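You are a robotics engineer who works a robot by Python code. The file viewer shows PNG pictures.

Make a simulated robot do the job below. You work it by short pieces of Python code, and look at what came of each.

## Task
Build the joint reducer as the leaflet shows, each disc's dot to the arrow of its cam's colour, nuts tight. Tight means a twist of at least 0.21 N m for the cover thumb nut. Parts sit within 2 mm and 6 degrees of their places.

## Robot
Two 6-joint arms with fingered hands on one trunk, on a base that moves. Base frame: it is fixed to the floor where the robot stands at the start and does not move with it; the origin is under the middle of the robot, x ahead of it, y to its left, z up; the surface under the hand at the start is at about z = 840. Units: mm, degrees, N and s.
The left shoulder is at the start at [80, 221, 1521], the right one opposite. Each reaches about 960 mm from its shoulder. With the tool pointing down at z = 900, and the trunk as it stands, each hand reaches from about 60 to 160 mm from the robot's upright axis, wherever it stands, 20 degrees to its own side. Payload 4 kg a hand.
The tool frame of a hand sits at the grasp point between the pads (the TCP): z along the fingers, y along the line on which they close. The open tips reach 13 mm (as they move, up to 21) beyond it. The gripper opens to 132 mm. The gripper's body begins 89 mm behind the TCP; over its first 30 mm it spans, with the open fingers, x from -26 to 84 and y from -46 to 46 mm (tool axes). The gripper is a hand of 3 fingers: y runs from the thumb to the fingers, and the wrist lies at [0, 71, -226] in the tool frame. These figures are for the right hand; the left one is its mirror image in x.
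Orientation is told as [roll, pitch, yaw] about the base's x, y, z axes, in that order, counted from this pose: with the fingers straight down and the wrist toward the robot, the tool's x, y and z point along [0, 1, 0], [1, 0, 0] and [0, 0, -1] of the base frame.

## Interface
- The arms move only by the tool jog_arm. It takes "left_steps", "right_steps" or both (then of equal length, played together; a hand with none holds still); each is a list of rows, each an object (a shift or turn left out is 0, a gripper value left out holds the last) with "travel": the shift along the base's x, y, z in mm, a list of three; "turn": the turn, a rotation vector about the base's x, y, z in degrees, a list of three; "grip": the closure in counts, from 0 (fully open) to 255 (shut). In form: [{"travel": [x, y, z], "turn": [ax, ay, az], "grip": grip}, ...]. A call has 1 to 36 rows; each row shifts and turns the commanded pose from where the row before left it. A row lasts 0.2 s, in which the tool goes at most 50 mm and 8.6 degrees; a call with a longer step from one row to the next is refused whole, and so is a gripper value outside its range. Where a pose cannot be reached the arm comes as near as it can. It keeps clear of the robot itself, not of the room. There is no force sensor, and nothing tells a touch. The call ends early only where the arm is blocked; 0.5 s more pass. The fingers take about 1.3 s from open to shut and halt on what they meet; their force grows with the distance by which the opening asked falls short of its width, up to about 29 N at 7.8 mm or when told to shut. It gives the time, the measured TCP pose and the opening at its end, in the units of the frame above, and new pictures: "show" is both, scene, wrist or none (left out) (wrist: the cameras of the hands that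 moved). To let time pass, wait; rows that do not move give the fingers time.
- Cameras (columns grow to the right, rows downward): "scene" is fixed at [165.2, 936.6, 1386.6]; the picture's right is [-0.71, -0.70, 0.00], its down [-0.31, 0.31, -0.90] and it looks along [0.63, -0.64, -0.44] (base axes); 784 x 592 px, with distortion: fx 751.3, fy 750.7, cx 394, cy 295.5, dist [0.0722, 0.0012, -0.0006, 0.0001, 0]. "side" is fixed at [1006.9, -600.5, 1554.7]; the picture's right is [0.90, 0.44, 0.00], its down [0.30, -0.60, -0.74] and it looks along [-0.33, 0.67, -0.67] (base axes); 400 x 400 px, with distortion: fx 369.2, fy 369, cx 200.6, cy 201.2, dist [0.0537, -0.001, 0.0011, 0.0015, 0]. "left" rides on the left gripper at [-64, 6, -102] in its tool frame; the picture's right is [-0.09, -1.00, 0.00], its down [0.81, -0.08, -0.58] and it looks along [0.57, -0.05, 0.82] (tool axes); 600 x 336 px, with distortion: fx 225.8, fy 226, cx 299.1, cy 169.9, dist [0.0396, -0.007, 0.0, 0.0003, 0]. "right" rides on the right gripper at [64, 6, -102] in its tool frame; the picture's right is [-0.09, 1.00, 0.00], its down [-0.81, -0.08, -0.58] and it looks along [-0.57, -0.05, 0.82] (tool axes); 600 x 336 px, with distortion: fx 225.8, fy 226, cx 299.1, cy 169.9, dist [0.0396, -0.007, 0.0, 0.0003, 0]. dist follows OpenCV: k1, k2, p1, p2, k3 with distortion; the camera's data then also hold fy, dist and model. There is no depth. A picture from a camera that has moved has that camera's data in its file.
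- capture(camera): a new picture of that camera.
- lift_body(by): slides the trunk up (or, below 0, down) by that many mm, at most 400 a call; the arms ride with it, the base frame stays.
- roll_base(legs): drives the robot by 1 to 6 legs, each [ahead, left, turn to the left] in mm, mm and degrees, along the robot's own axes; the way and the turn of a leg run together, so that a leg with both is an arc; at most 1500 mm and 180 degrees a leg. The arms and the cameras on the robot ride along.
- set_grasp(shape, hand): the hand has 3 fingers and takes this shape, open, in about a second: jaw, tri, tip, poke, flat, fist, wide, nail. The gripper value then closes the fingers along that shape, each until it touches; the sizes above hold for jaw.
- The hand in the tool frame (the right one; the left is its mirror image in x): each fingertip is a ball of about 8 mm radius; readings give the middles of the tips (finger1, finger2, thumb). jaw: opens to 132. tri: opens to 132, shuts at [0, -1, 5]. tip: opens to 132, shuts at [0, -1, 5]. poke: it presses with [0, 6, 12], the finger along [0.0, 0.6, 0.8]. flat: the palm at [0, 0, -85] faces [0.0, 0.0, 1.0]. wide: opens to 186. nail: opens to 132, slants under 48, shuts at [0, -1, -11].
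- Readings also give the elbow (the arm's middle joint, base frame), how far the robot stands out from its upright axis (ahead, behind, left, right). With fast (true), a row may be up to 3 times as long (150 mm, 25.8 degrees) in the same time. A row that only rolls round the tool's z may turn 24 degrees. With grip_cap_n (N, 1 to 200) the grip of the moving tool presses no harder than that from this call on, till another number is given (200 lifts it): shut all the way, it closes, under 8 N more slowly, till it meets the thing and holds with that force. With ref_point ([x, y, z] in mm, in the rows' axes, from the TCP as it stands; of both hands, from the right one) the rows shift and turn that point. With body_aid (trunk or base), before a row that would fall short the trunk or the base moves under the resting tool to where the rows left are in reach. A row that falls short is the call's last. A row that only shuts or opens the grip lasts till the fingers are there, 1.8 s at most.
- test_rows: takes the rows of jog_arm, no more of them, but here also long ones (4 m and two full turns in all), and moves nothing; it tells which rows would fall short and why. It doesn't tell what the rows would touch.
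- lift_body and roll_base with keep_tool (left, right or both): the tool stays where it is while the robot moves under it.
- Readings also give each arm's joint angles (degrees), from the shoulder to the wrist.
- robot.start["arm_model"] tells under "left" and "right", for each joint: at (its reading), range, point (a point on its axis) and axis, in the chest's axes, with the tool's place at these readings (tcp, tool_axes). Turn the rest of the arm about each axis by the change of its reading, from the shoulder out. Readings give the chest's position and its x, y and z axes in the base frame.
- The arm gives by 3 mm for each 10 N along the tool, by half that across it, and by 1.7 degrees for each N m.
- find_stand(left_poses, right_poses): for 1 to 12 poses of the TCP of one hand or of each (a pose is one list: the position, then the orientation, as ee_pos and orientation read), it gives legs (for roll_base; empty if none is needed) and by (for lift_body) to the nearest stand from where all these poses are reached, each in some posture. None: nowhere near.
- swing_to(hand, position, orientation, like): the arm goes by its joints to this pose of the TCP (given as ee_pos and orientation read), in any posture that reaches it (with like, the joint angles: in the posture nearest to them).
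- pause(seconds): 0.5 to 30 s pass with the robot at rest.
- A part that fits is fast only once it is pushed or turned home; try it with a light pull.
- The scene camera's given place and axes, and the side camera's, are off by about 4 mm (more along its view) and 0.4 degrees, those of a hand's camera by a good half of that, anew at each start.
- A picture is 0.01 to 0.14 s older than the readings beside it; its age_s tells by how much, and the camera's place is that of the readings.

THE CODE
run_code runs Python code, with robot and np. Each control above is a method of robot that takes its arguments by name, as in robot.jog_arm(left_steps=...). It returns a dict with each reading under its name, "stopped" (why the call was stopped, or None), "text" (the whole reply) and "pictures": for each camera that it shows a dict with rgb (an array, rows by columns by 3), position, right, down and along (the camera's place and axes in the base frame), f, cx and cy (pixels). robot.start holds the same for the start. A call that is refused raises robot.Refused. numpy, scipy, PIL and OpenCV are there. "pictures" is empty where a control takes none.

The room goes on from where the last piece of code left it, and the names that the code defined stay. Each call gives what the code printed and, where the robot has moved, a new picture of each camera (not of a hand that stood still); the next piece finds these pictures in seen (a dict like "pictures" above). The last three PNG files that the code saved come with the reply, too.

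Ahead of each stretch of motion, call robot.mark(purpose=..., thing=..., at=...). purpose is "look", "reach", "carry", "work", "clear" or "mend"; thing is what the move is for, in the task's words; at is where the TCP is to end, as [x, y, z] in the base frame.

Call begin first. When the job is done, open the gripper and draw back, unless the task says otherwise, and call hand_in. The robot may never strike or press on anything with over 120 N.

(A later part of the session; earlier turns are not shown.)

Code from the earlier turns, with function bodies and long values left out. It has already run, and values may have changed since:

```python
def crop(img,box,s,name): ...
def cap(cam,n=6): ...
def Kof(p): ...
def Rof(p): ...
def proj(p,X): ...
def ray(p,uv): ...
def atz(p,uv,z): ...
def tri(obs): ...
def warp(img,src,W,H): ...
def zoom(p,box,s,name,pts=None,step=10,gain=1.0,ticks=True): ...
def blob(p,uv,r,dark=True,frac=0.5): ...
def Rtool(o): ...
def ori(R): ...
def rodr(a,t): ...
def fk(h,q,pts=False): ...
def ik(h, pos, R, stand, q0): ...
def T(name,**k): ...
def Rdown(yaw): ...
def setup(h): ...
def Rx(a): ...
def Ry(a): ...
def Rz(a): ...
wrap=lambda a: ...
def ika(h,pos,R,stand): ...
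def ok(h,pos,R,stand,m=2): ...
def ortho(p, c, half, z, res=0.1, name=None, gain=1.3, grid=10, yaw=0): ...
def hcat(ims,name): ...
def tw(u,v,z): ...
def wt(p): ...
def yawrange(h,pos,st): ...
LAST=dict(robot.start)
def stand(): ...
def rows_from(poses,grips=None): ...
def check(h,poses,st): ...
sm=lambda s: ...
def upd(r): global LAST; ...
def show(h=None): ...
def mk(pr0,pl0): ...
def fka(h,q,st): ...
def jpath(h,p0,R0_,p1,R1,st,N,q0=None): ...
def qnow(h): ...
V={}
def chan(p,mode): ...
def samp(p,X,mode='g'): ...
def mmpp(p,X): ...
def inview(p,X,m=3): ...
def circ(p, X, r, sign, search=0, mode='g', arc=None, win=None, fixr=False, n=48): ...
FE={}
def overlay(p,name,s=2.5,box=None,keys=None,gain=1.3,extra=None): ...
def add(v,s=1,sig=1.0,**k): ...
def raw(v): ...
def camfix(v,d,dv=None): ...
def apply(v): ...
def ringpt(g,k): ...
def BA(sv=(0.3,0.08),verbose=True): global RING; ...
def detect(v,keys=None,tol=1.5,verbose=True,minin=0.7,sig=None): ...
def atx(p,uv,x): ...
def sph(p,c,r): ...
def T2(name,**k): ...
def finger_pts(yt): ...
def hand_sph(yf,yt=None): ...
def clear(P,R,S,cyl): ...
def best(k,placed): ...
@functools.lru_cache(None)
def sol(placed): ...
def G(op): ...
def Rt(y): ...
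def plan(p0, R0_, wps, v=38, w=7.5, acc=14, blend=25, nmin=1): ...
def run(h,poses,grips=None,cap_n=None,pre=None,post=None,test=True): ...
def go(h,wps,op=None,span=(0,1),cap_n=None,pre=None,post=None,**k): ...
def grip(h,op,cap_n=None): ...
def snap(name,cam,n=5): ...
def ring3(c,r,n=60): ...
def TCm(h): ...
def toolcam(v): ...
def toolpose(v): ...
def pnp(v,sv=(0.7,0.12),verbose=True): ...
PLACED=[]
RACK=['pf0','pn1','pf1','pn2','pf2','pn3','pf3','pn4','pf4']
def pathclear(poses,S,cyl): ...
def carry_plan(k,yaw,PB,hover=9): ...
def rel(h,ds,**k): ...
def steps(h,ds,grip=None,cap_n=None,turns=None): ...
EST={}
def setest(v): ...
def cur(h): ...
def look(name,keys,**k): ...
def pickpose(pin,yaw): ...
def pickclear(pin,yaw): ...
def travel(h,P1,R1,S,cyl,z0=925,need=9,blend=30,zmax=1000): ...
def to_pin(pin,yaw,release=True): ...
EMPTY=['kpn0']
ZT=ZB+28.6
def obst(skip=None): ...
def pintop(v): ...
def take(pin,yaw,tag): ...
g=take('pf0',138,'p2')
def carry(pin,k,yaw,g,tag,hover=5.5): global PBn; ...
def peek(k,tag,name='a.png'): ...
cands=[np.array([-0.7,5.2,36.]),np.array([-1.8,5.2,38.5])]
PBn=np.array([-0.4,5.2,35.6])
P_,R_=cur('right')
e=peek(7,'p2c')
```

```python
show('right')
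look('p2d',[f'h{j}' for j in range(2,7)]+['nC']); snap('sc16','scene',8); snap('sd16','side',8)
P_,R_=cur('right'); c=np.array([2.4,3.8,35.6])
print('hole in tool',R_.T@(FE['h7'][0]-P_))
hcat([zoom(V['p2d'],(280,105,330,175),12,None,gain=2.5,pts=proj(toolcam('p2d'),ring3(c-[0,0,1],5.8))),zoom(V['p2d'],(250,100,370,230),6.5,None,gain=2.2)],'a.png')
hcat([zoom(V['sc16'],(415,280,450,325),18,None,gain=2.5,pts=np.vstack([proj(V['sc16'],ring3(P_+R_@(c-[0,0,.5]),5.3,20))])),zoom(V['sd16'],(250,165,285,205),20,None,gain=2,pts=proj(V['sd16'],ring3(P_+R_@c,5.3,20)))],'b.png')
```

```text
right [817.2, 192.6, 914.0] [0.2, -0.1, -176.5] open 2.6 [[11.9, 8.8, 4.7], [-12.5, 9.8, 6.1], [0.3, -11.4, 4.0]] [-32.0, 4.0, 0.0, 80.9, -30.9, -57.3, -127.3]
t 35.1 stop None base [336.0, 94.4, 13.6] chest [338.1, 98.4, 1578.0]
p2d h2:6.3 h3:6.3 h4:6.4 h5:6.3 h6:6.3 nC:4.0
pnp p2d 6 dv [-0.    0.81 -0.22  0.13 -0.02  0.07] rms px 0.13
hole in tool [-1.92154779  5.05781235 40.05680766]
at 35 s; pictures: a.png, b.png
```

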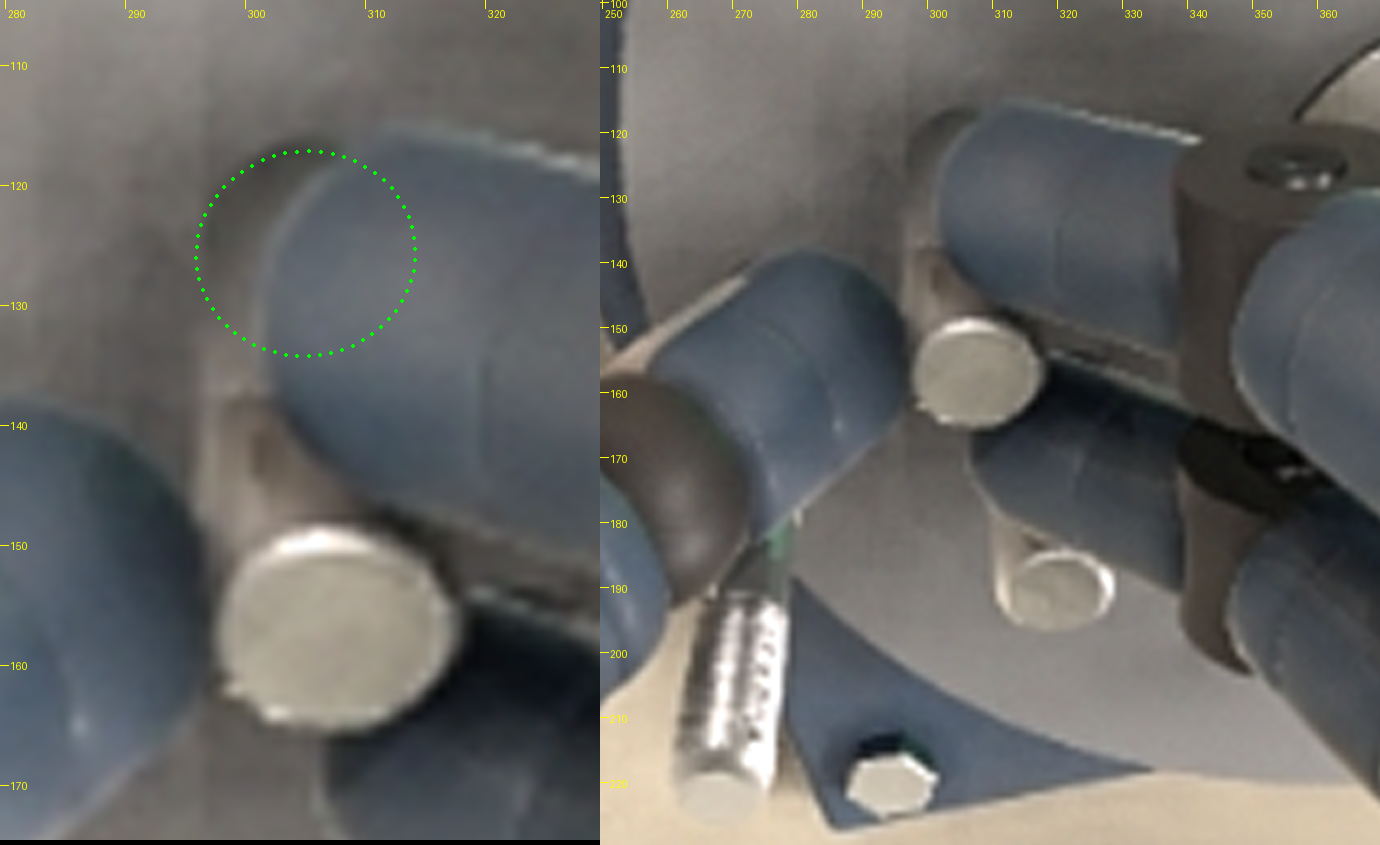

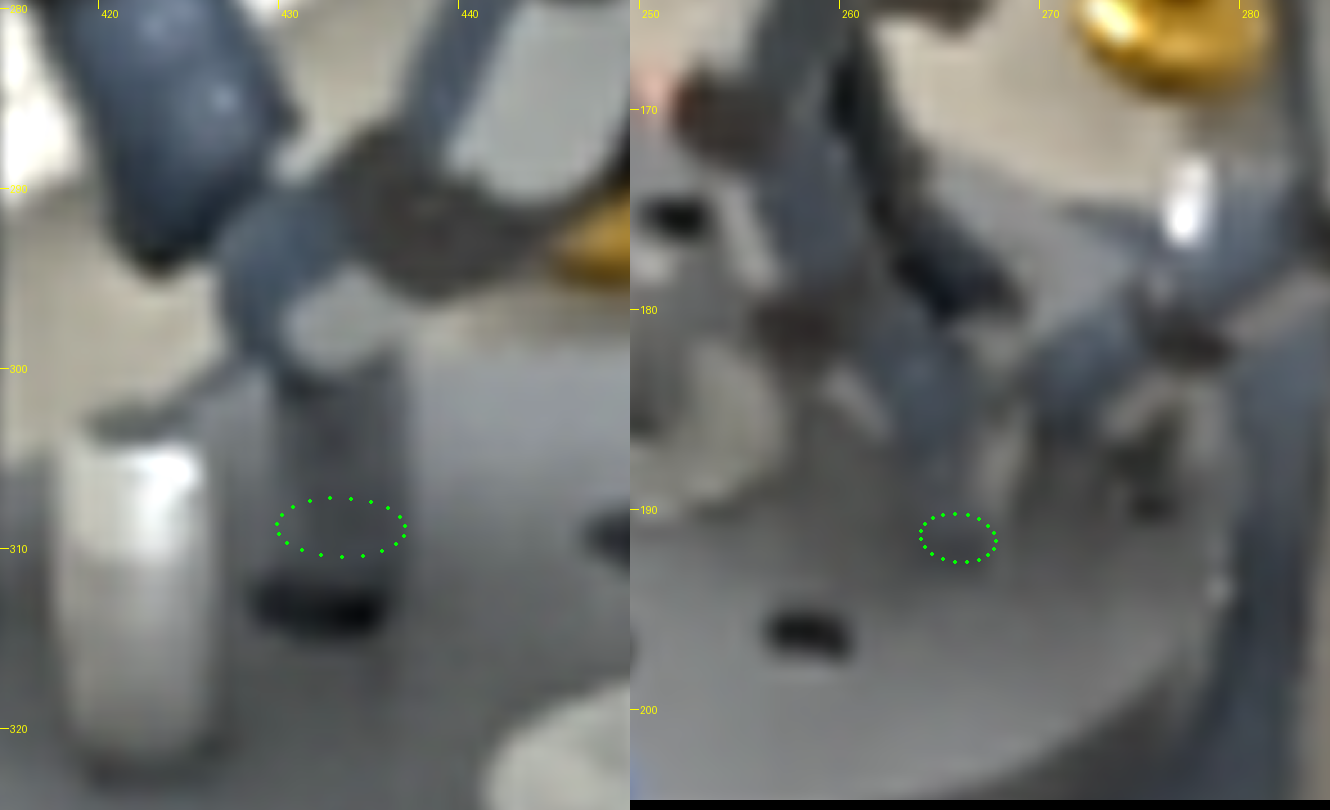

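```python
PBn=np.array([1.7,3.9,38.]); 
steps('right',[[-0.6,1.5,0.3],[-0.6,1.4,0]])
e=peek(7,'p2e'); show('right')
```

```text
moved [-1.3  1.5  1.1] asked [-1.2  2.9  0.3] at [816.9 196.1 914.3] open 2.6 
p2e h2:6.3 h3:6.4 h4:6.4 h5:6.4 h6:6.4 nC:4.0
pnp p2e 6 dv [ 0.05  0.57 -1.04  0.06 -0.02  0.05] rms px 0.12
to hole [-0.75  1.3  -2.53] in tool [-1.35  0.66  2.53] ori [ 1.6000e-01 -3.0000e-02 -1.7642e+02]
right [816.9, 196.1, 914.3] [0.2, -0.1, -176.5] open 2.6 [[11.9, 8.8, 4.7], [-12.5, 9.2, 5.2], [0.3, -11.4, 4.0]] [-32.3, 4.2, 0.0, 80.8, -31.1, -57.5, -127.1]
t 36.1 stop None base [336.0, 94.4, 13.6] chest [338.1, 98.5, 1578.0]
at 36 s; pictures: scene, side, a.png
```

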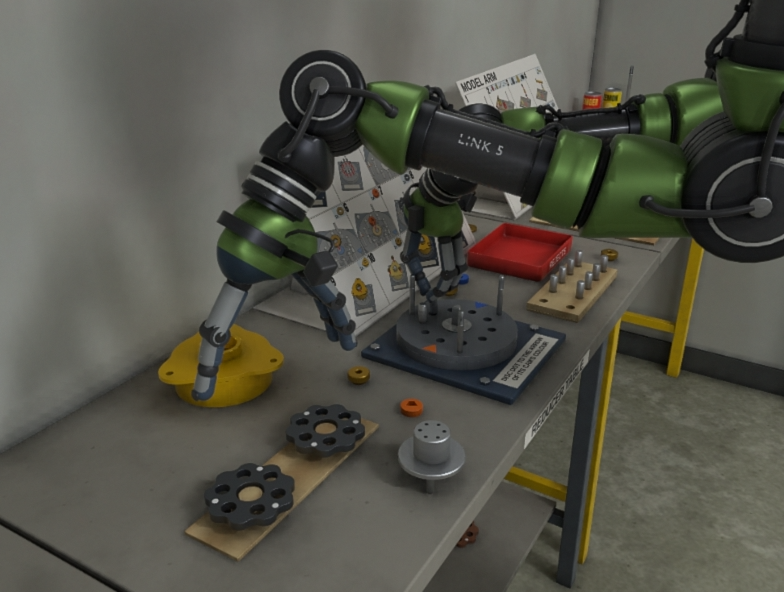

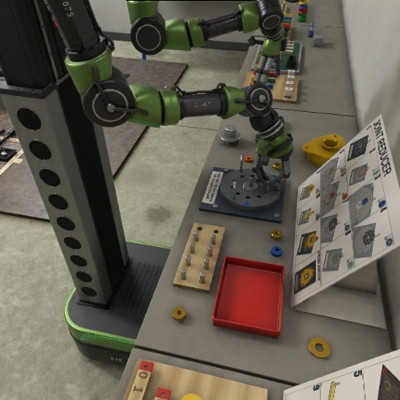

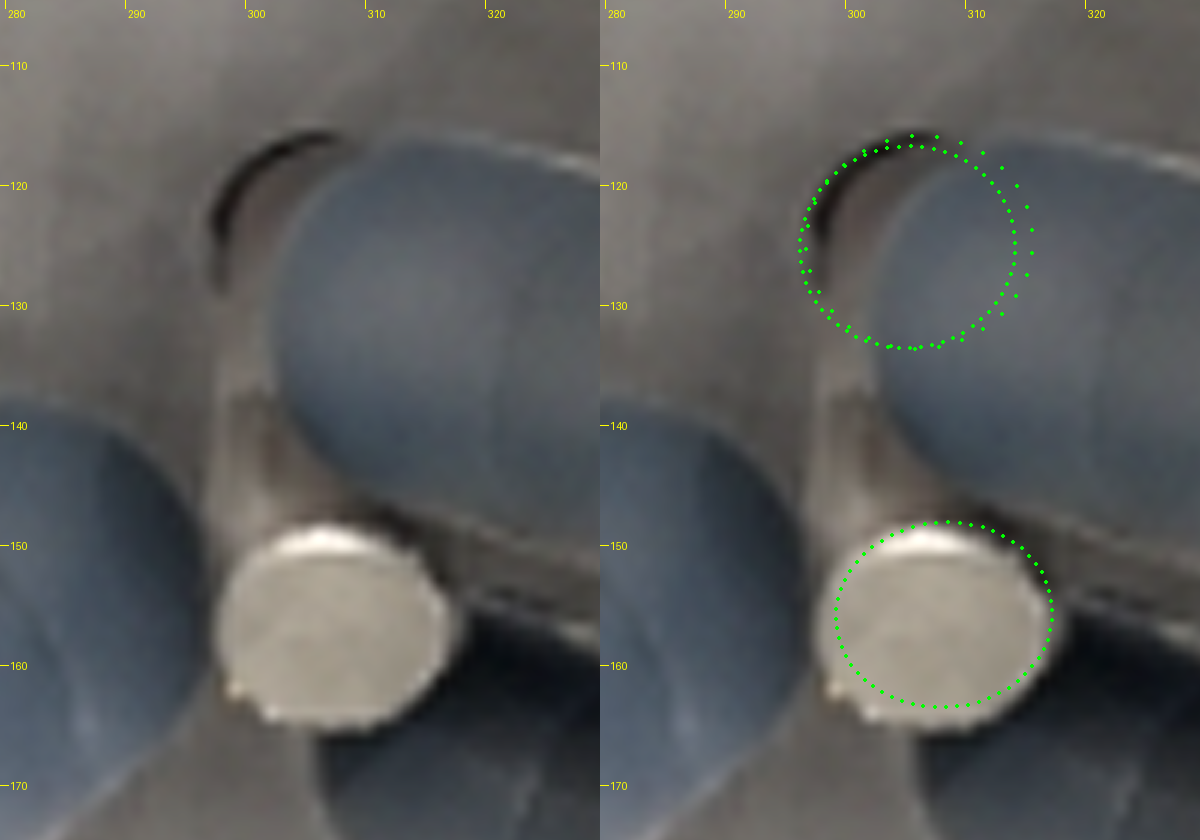

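```python
robot.mark(purpose='work',thing='ring pin',at=(cur('right')[0]+[0,0,-12]).tolist())
steps('right',[[0.1,0.5,-1.5],[0,0,-2.5],[0,0,-3],[0,0,-3],[0,0,-2.5]])
e=peek(7,'p2f'); show('right'); snap('sc17','scene',6)
def sctop(v,ks,name='b.png',box=(405,280,510,350)):
    zoom(V[v],box,13,name,gain=1.8,pts=np.vstack([proj(V[v],ring3(np.r_[FE[f'h{k}'][0][:2],ZT],5,16)) for k in ks]))
sctop('sc17',[7,8])
```

```text
moved [ -1.    0.5 -13. ] asked [  0.1   0.5 -12.5] at [816.4 197.3 900.7] open 3.9 
p2f h2:6.3 h3:6.3 h4:6.3 h5:6.3 h6:6.3
pnp p2f 5 dv [-0.58  0.73  0.06  0.03  0.02 -0.01] rms px 0.03
to hole [-0.3   0.17  9.64] in tool [-0.17  0.32 -9.63] ori [ 1.3000e-01 -1.8000e-01 -1.7647e+02]
right [816.4, 197.3, 900.7] [0.2, -0.1, -176.5] open 3.9 [[11.9, 8.8, 4.7], [-12.5, 9.2, 5.2], [0.1, -9.9, 3.4]] [-32.5, 4.7, 0.0, 78.1, -31.9, -55.7, -125.6]
t 37.8 stop None base [336.0, 94.4, 13.6] chest [337.9, 98.4, 1578.0]
at 38 s; pictures: scene, right, side, a.png, b.png
```

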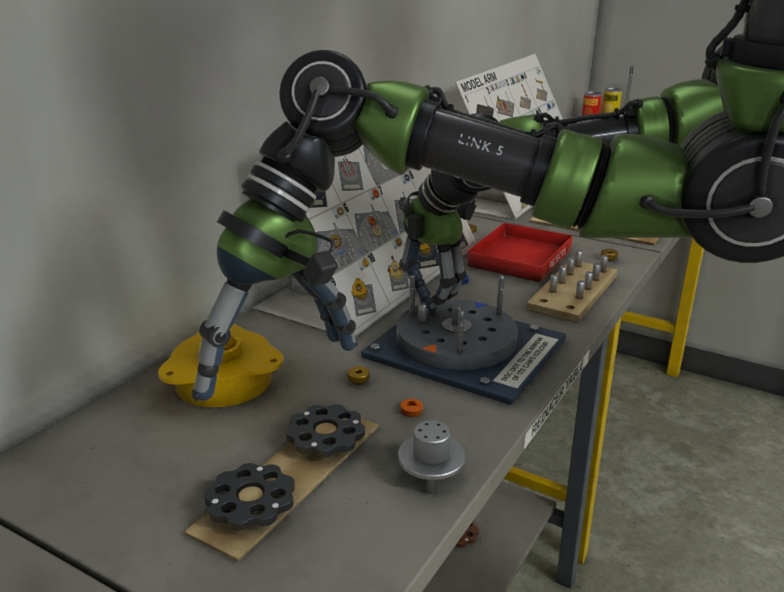

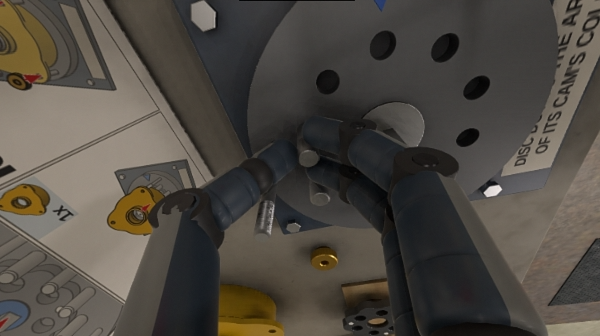

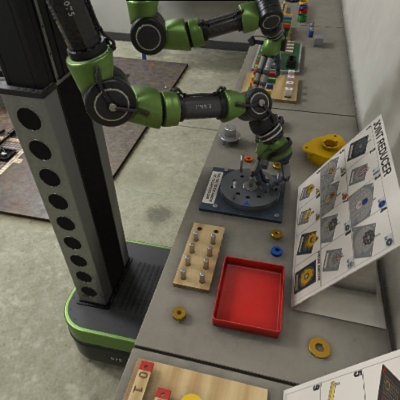

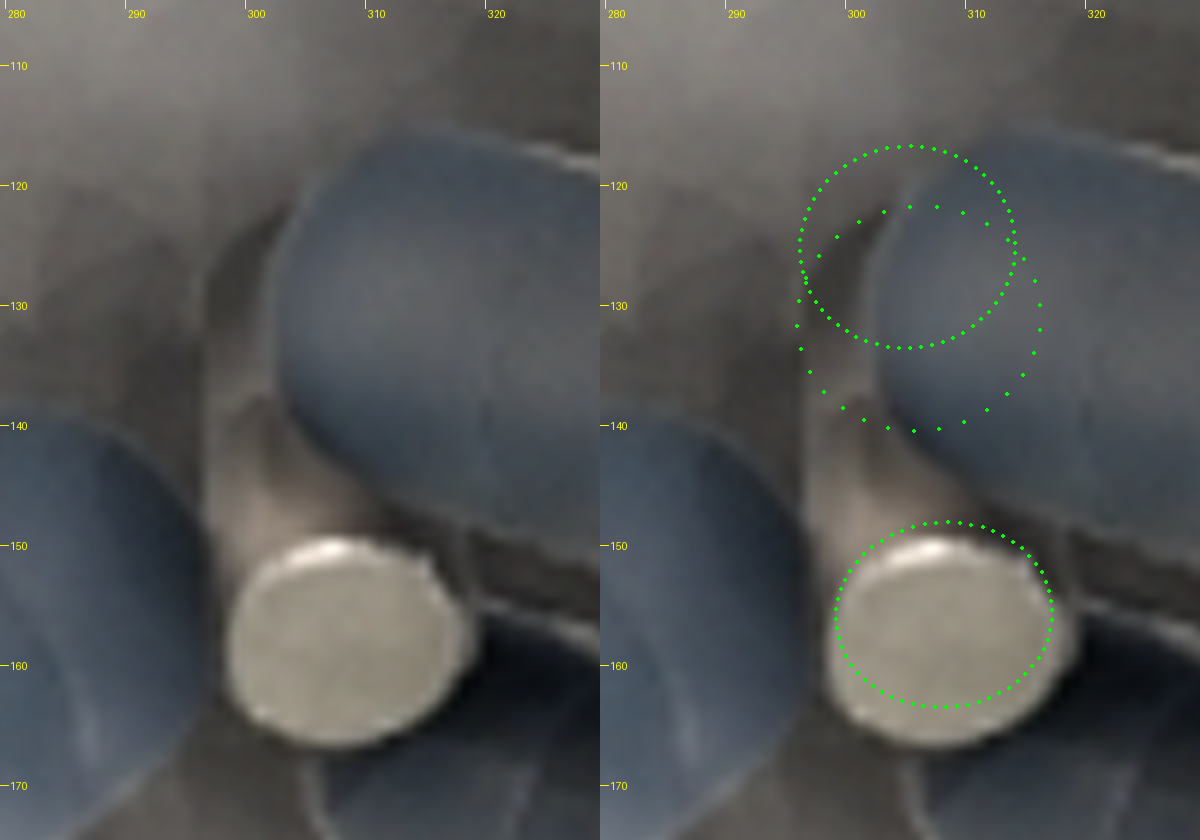

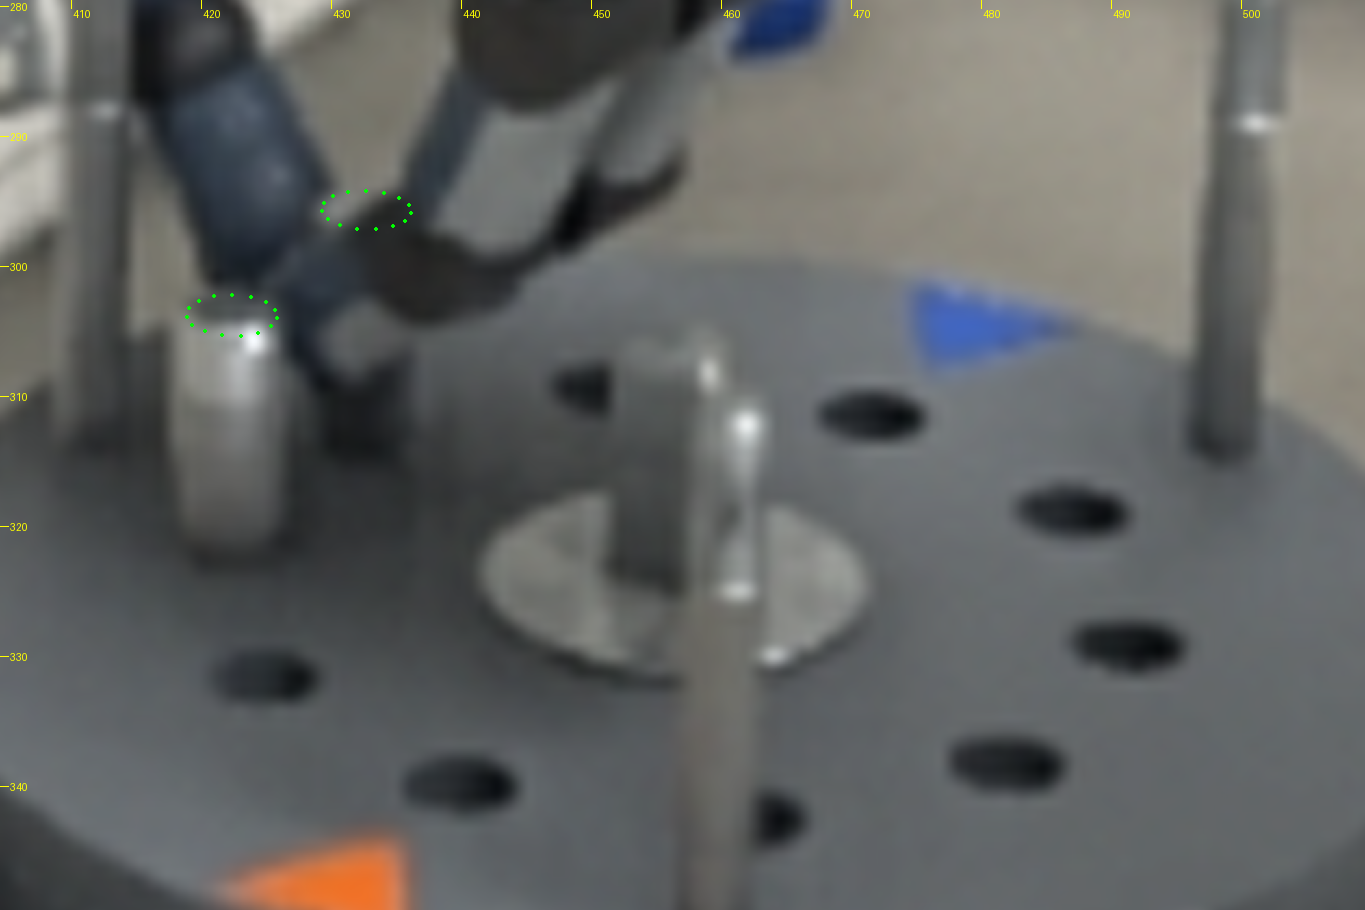

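```python
PLACED.append(7); PG=np.array([0.22,4.0,-3.5])
def nextpin(pin,tag,yaw=138):
    to_pin(pin,yaw)
    look(tag+'h',[k for k in RACK if k!=pin]+EMPTY+['nB','nA'])
    g=take(pin,yaw,tag)
    snap(tag+'sc','scene',4); sctop(tag+'sc',PLACED,'b.png',box=(400,285,510,360))
    return g
def nest(tag,g,op=2.6,cap_n=4):
    Pe,Re=cur('right'); grip('right',op,cap_n=cap_n); EST['right']=(LAST['time_s'],Pe,Re)
    snap(tag+'g','right',3); t=toolcam(tag+'g')
    hcat([zoom(V[tag+s_],(280,105,330,175),12,None,gain=2,pts=np.vstack([proj(t,ring3(g,4.7)),proj(t,ring3(g+[0,0,27.7],5.8,30))])) for s_ in 'ag'],'a.png')
g=nextpin('pn1','p3')
if np.linalg.norm((g-PG)[:2])<1.0: nest('p3',g)
```

```text
travel z 950 clear 12.4 1.7 rows 12 .............
right at [713.  -41.5 897.9] err [-0.06 -1.32  0.39] rot [-0.05 -0.09 -0.2 ] open 13.7 chest 1578.0 t 41.6
p3h pn2:4.5 pf2:5.1 pn3:4.5 pf3:5.1 pf4:5.0 kpf0:6.8 nB:4.5
pnp p3h 7 dv [ 0.64 -0.36  0.15  0.01  0.02 -0.04] rms px 0.18
right at [711.5 -42.3 877.7] err [-1.56 -2.12 -0.31] rot [ 0.04 -0.14 -0.1 ] open 13.7 chest 1578.0 t 42.5
p3a pf1:5.3 pn2:4.6 pf2:5.1 pn3:4.6 pf3:5.1 kpf0:6.8 nB:4.0
pnp p3a 7 dv [ 0.01  0.58 -0.53  0.14 -0.01  0.06] rms px 0.25
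pin top in tool [-0.79  4.11 -3.14] wanted [ 0.22  4.   -3.5 ]
at 43 s; pictures: scene, right, side, b.png
```

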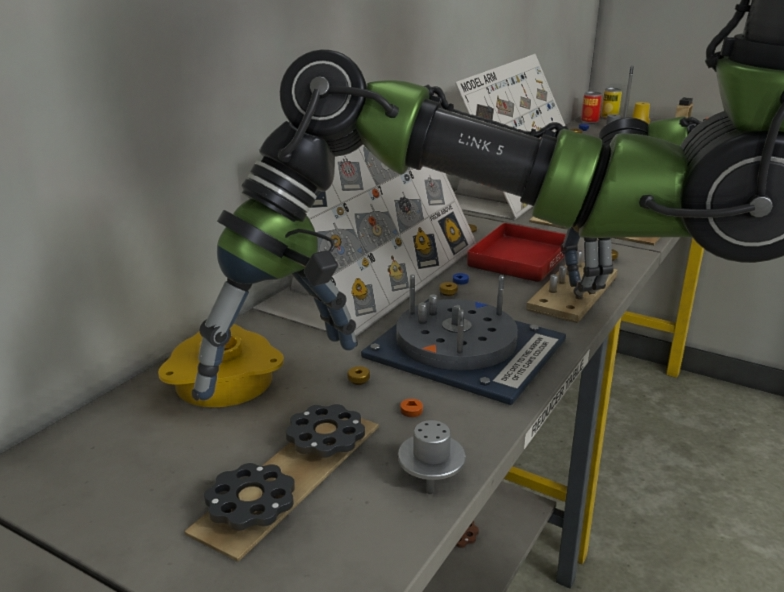

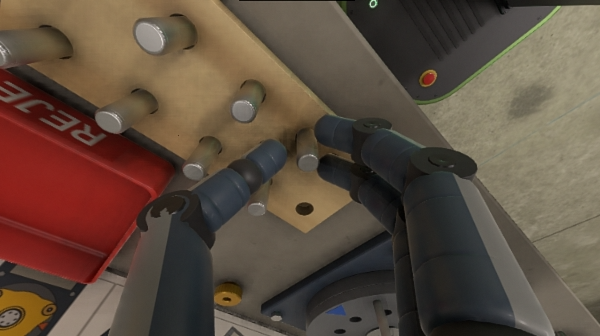

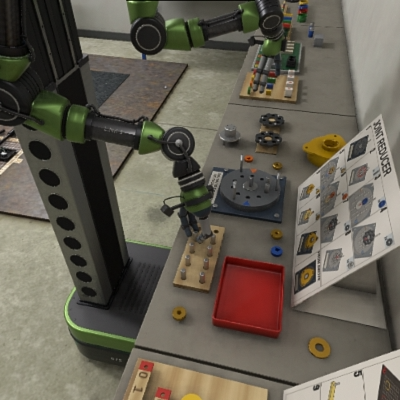

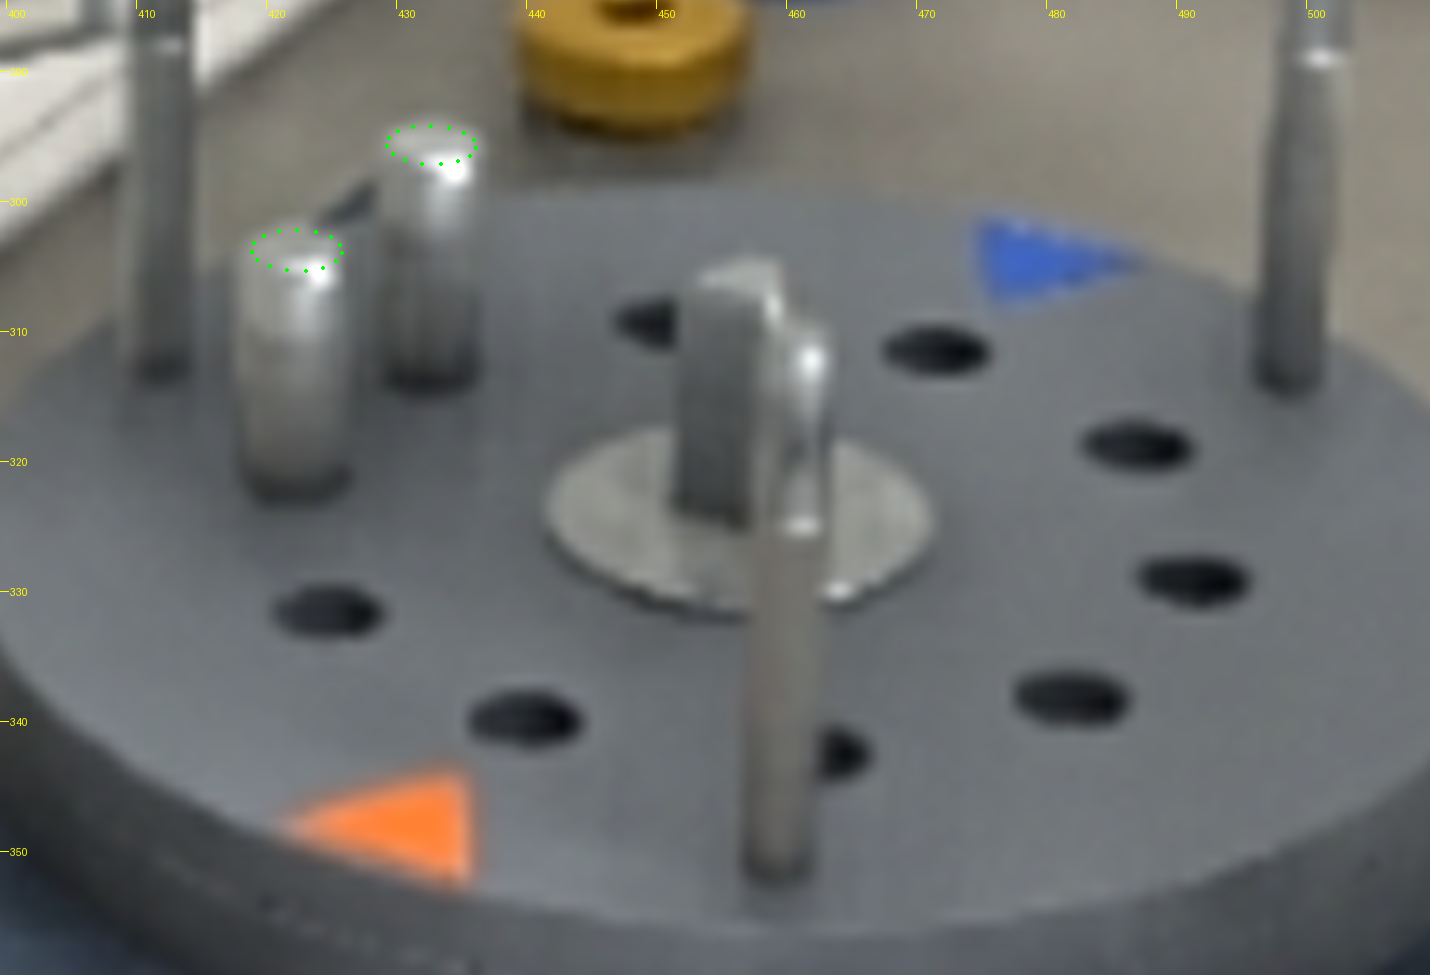

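```python
def trim(pin,g,tag):
    P_,R_=cur('right'); d=R_@np.r_[(g-PG)[:2],0]; steps('right',[d])
    look(tag+'a',[k for k in RACK if k!=pin]+EMPTY+['nB','nA']); P_,R_=cur('right'); g=R_.T@(FE[pin][0]-P_); print('pin top in tool',g.round(2)); return g
g=trim('pn1',g,'p3'); nest('p3',g)
```

```text
moved [-0.6 -0.9 -0.5] asked [0.4 0.9 0. ] at [712.1 -42.  877.4] open 13.7 
p3a pf1:5.2 pn2:4.6 pf2:5.1 pn3:4.6 pf3:5.1 kpf0:6.8 nB:4.1
pnp p3a 7 dv [-0.19  0.04 -0.56  0.06  0.03  0.05] rms px 0.22
pin top in tool [ 0.8   4.3  -3.86]
right opening 3.0 [[11.4, 10.3, 5.1], [-12.0, 10.0, 5.3], [0.6, -10.0, 4.8]] [712.1, -42.0, 877.6] None
at 44 s; pictures: scene, right, side, a.png
```

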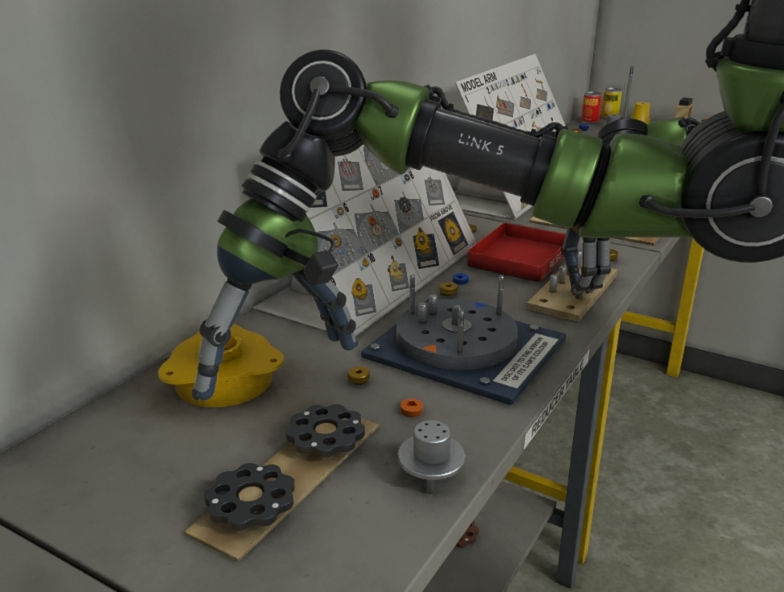

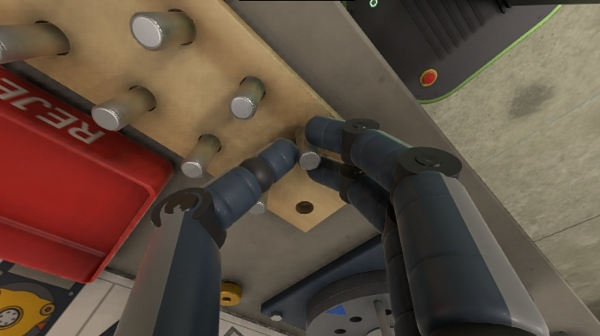

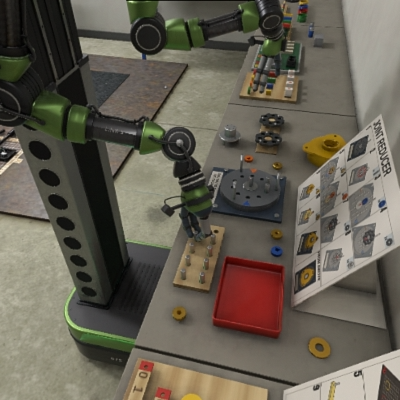

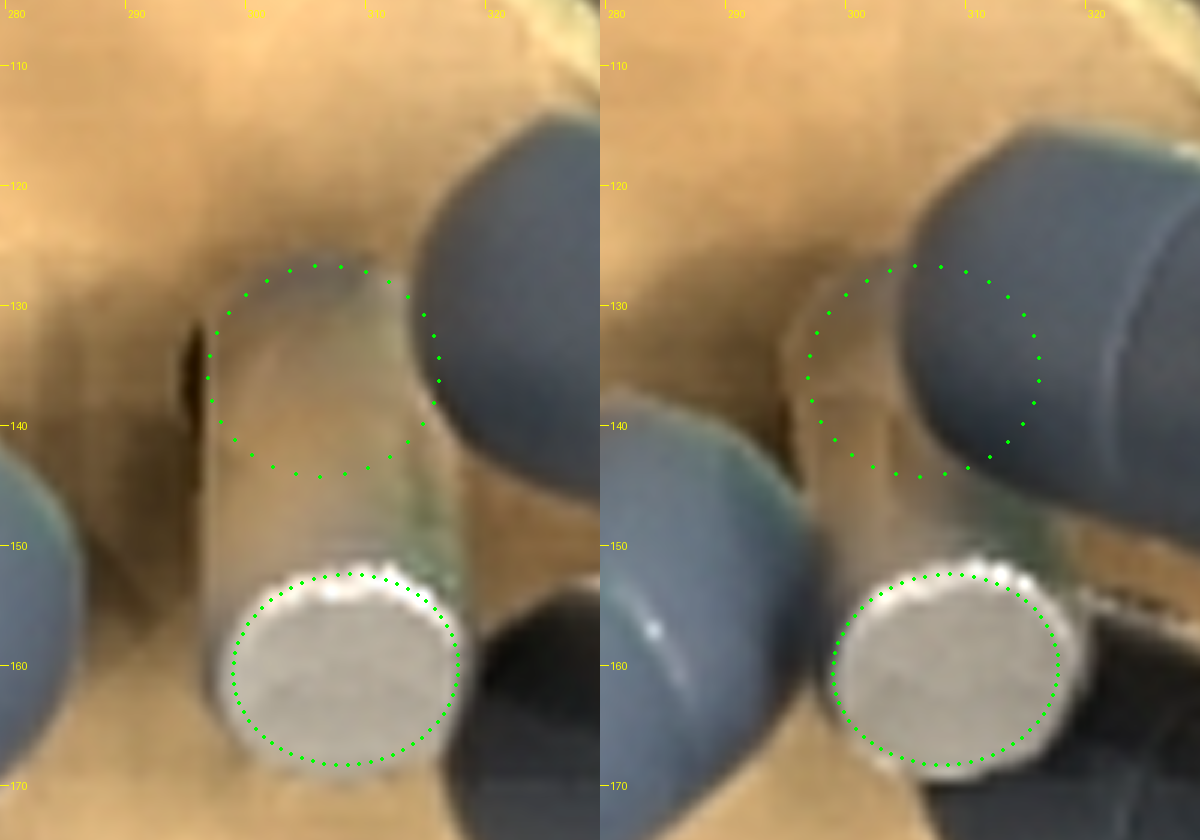

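```python
robot.mark(purpose='carry',thing='ring pin',at=[*FE['h6'][0][:2].tolist(),898])
rel('right',[[0,0,40]],v=15,acc=7); RACK.remove('pn1'); EMPTY.append('kpn1')
look('p3l',RACK+EMPTY+['nB']); show('right'); t=toolcam('p3l')
hcat([zoom(V['p3l'],(280,105,330,175),12,None,gain=1.6),zoom(V['p3l'],(280,105,330,175),12,None,gain=1.6,pts=np.vstack([proj(t,ring3(g,4.7)),proj(t,ring3(g+[0,0,35.5],5.8,30))]))],'a.png')
```

```text
right at [711.7 -39.9 918.5] err [-1.91 -0.08  1.33] rot [ 0.08 -0.05 -0.11] open 2.1 chest 1578.0 t 45.8
p3l pn2:4.6 pf2:5.0 pn3:4.5 pf3:5.0 pf4:5.0 kpf0:6.8 kpn1:6.8
pnp p3l 7 dv [ 0.41  0.74 -0.55  0.02  0.04  0.04] rms px 0.16
right [711.7, -39.9, 918.5] [-0.1, 0.1, 151.3] open 2.1 [[11.4, 10.3, 5.1], [-12.4, 8.8, 5.5], [-0.1, -8.7, 4.1]] [-13.1, -25.9, 0.0, 108.4, -36.8, -62.4, -113.0]
t 45.8 stop None base [336.0, 94.4, 13.6] chest [336.2, 98.1, 1578.0]
at 46 s; pictures: scene, right, side, a.png
```

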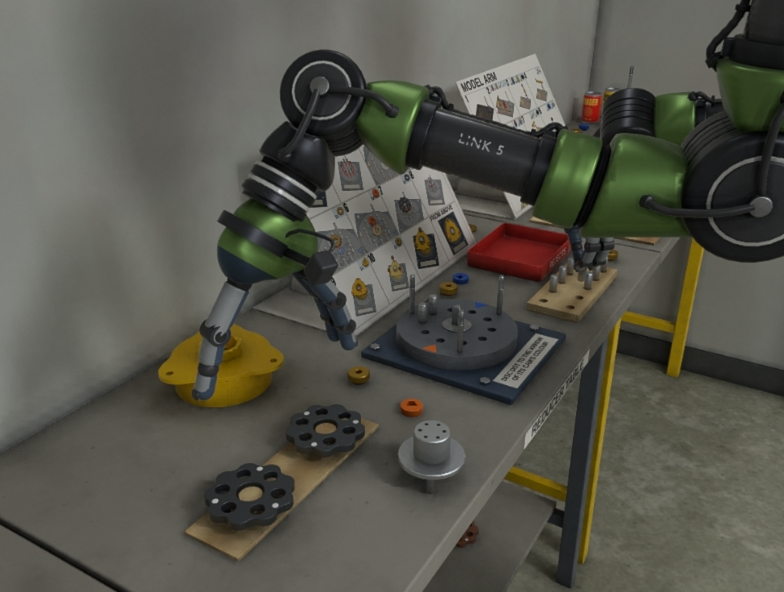

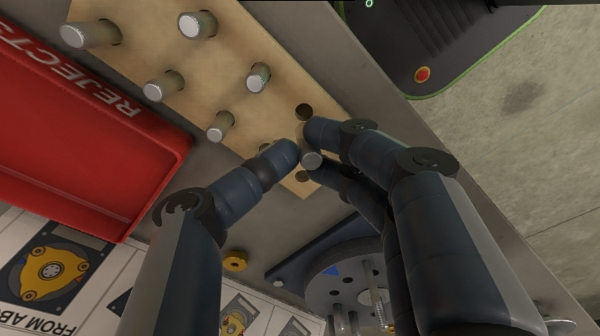

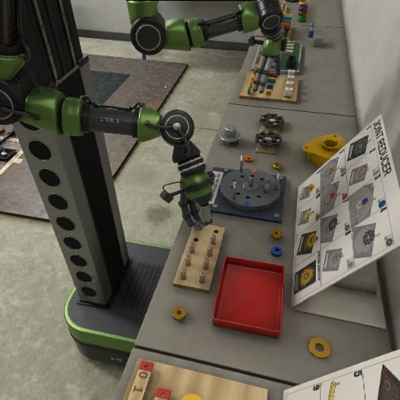

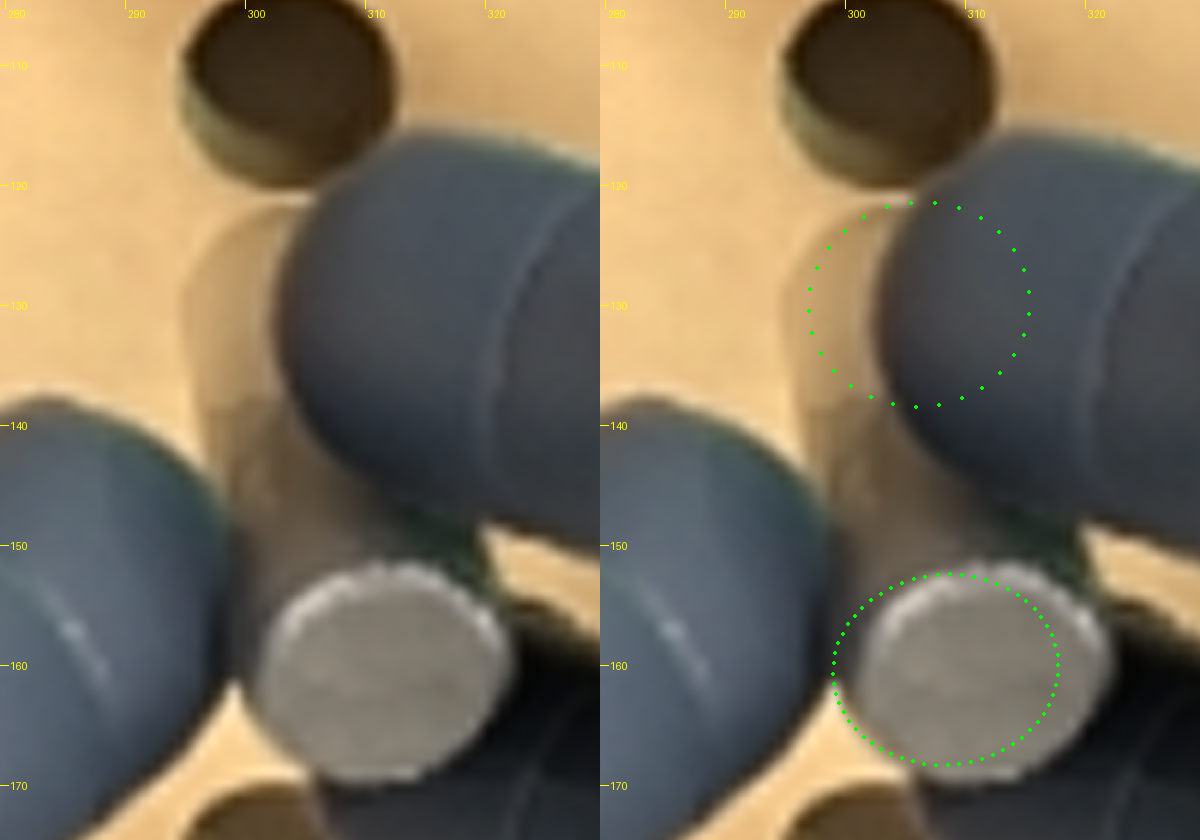

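```python
def px2tool(tag,uv,z): return atz(toolcam(tag),[uv],z)[0]
PBn=px2tool('p3l',(303.9,130.2),g[2]+35.5)+[0,0,1]; PTn=px2tool('p3l',(311.5,160.5),g[2]); print(PBn,PTn)
def carry2(k,yaw,tag,hover=6.5):
    R=Rt(yaw); Ph=FE[f'h{k}'][0]+[0,0,hover]-R@PBn
    S=np.vstack([hand_sph(9),np.c_[np.tile(PBn[:2],(5,1)),PBn[2]-6-7*np.arange(5),np.full(5,6)]])
    poses=travel('right',Ph,R,S,obst(),z0=940)
    robot.mark(purpose='carry',thing='ring pin',at=(Ph-[0,0,hover+8]).tolist())
    run('right',poses); return peek(k,tag+'b')
def peek(k,tag,name='a.png'):
    look(tag,[f'h{j}' for j in range(10) if j!=k and j not in PLACED]+['nB','nC']+[f't{j}' for j in PLACED if f't{j}' in FE])
    P_,R_=cur('right'); e=FE[f'h{k}'][0]-(P_+R_@PBn); print('to hole',e.round(2),'in tool',(R_.T@e).round(2),'ori',ori(R_).round(2),LAST['right_fingertips'])
    p=V[tag]; gain=120/np.percentile(p['f32'][110:145,285:300].mean(2),80); t=toolcam(tag)
    a=zoom(p,(282,105,328,173),14,None,gain=gain,step=5)
    b=zoom(p,(282,105,328,173),14,None,gain=gain,step=5,pts=np.vstack([proj(t,ring3(PBn-[0,0,1],5.8)),proj(p,ring3(FE[f'h{k}'][0],6.25,20)),proj(t,ring3(PTn,4.7))]))
    hcat([a,b],name); print('model bottom px',proj(t,PBn-[0,0,1]).round(1),'top px',proj(t,PTn).round(1)); return e
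e=carry2(6,138,'p3')
```

```text
[ 0.88626229  2.88800829 32.64380363] [ 0.67011952  5.8750662  -3.85619637]
travel z 940 clear 10.5 5.2 rows 10 ...........
right at [802.7 168.3 911.9] err [-1.26  1.3  -0.39] rot [-0.05 -0.09 -0.1 ] open 1.9 chest 1578.0 t 48.3
p3b h1:6.3 h2:6.3 h3:6.3 h4:6.3 h5:6.3
pnp p3b 5 dv [ 0.42  0.55  0.19  0.05 -0.04  0.05] rms px 0.04
to hole [-0.05 -0.72 -5.59] in tool [ 0.65 -0.29  5.6 ] ori [9.0000e-02 1.0000e-01 1.5137e+02] [[11.4, 10.3, 5.1], [-12.4, 8.6, 6.0], [0.3, -10.2, 5.0]]
model bottom px [[303.9 130.2]] top px [[311.5 160.5]]
at 48 s; pictures: scene, right, side, a.png
```

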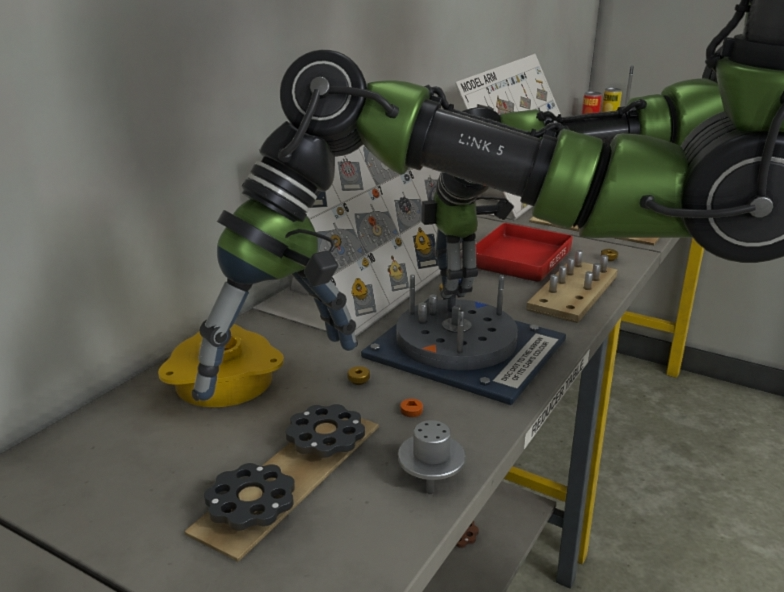

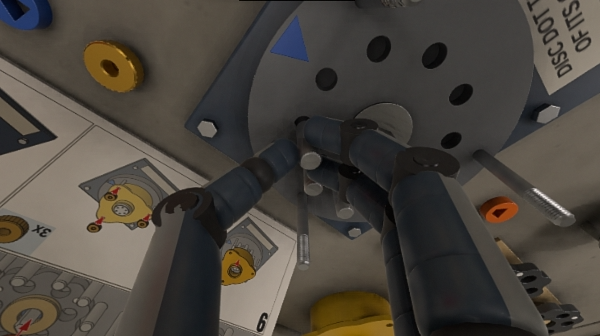

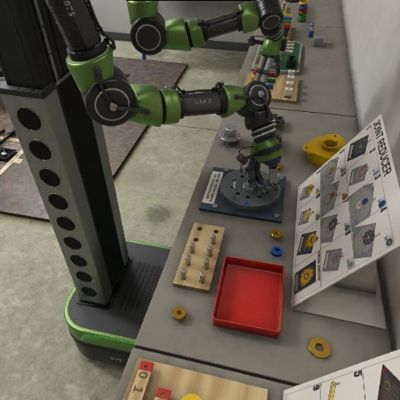

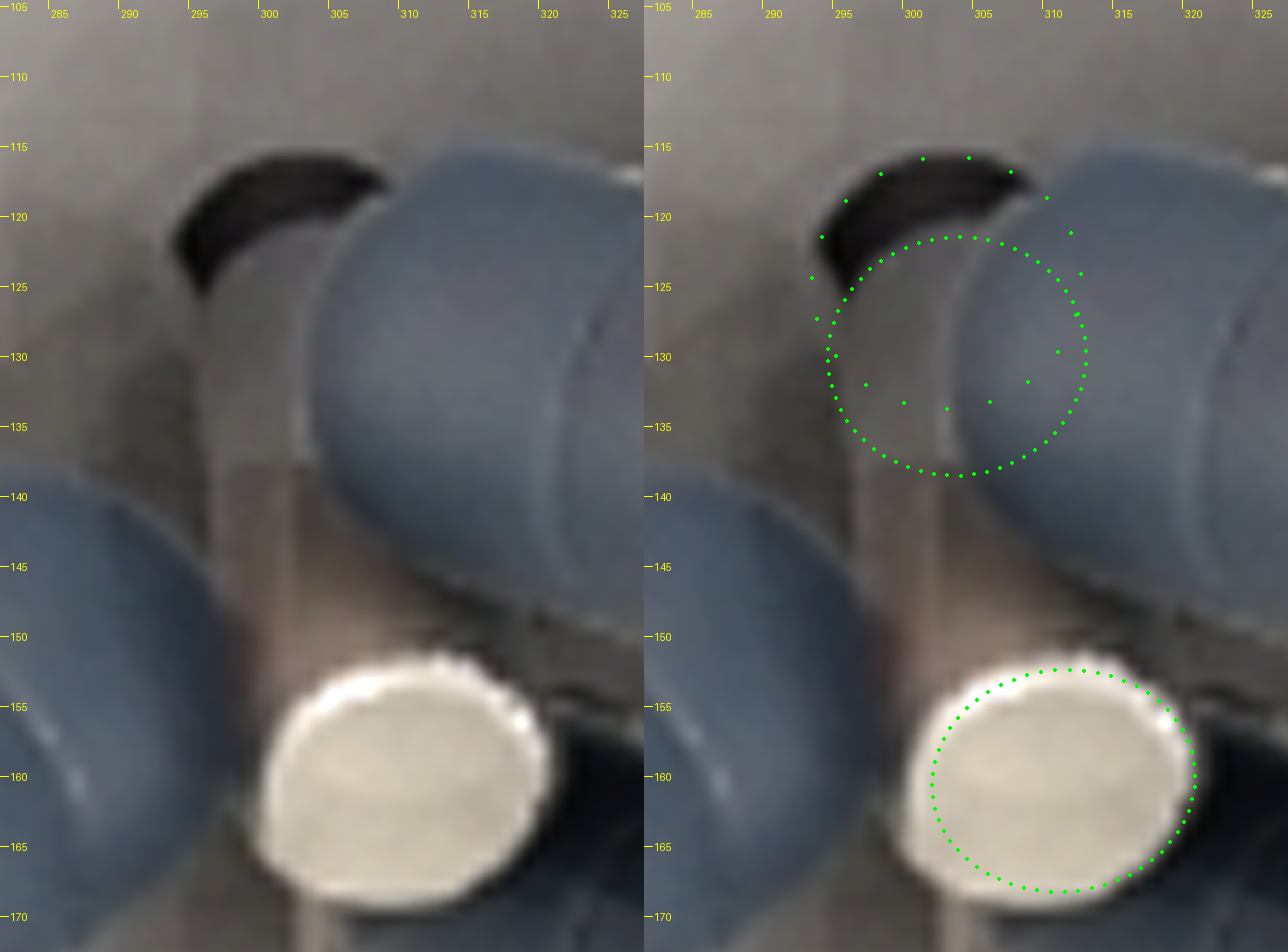

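```python
def setpin(tag,b=None,t=None):
    global PBn,PTn
    if b is not None: PBn=px2tool(tag,b,PBn[2]-1)+[0,0,1]
    if t is not None: PTn=px2tool(tag,t,PTn[2])
def insert(k,tag,gain=0.8):
    P_,R_=cur('right'); e=FE[f'h{k}'][0]-(P_+R_@PBn); h=-e[2]; print('e',e.round(2))
    st_=R_@np.r_[(PBn-PTn)[:2]*0.55,0]; lat=np.r_[e[:2]*gain,0]
    robot.mark(purpose='work',thing='ring pin',at=(P_+e-[0,0,8]).tolist())
    a=max(h-1.5,0)
    steps('right',[lat+[0,0,-a*.35],[0,0,-a*.65],[0,0,-(h-a)-1.2],[0,0,-2.3],st_*.5+[0,0,-3.2],st_*.5+[0,0,-3.3]])
    look(tag+'i',[f'h{j}' for j in range(10) if j!=k and j not in PLACED]+['nB','nC']+[f't{j}' for j in PLACED if f't{j}' in FE])
    P_,R_=cur('right'); X=np.r_[FE[f'h{k}'][0][:2],ZT]; print('seated top would be in tool at',(R_.T@(X-P_)).round(2),'held at',PTn.round(2))
    p=V[tag+'i']; gain=120/np.percentile(p['f32'][110:145,285:300].mean(2),80)
    zoom(p,(282,110,332,180),12,'a.png',gain=gain,step=5,pts=np.vstack([proj(p,ring3(X,4.7)),proj(p,ring3(FE[f'h{k}'][0],6.25,20))]))
setpin('p3b',(304.6,129.2),(310.2,160.5)); insert(6,'p3')
```

```text
e [ 0.68 -0.4  -5.59]
moved [  1.2  -2.8 -13.8] asked [  1.2  -1.2 -15.6] at [805.2 165.  897.6] open 1.8 
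p3i h1:6.2 h2:6.3 h3:6.3 h4:6.3 h5:6.3
pnp p3i 5 dv [-1.24 -0.02 -0.24 -0.05  0.04 -0.02] rms px 0.05
seated top would be in tool at [ 1.1   4.28 -4.8 ] held at [ 0.73  5.23 -3.86]
at 50 s; pictures: scene, right, side, a.png
```

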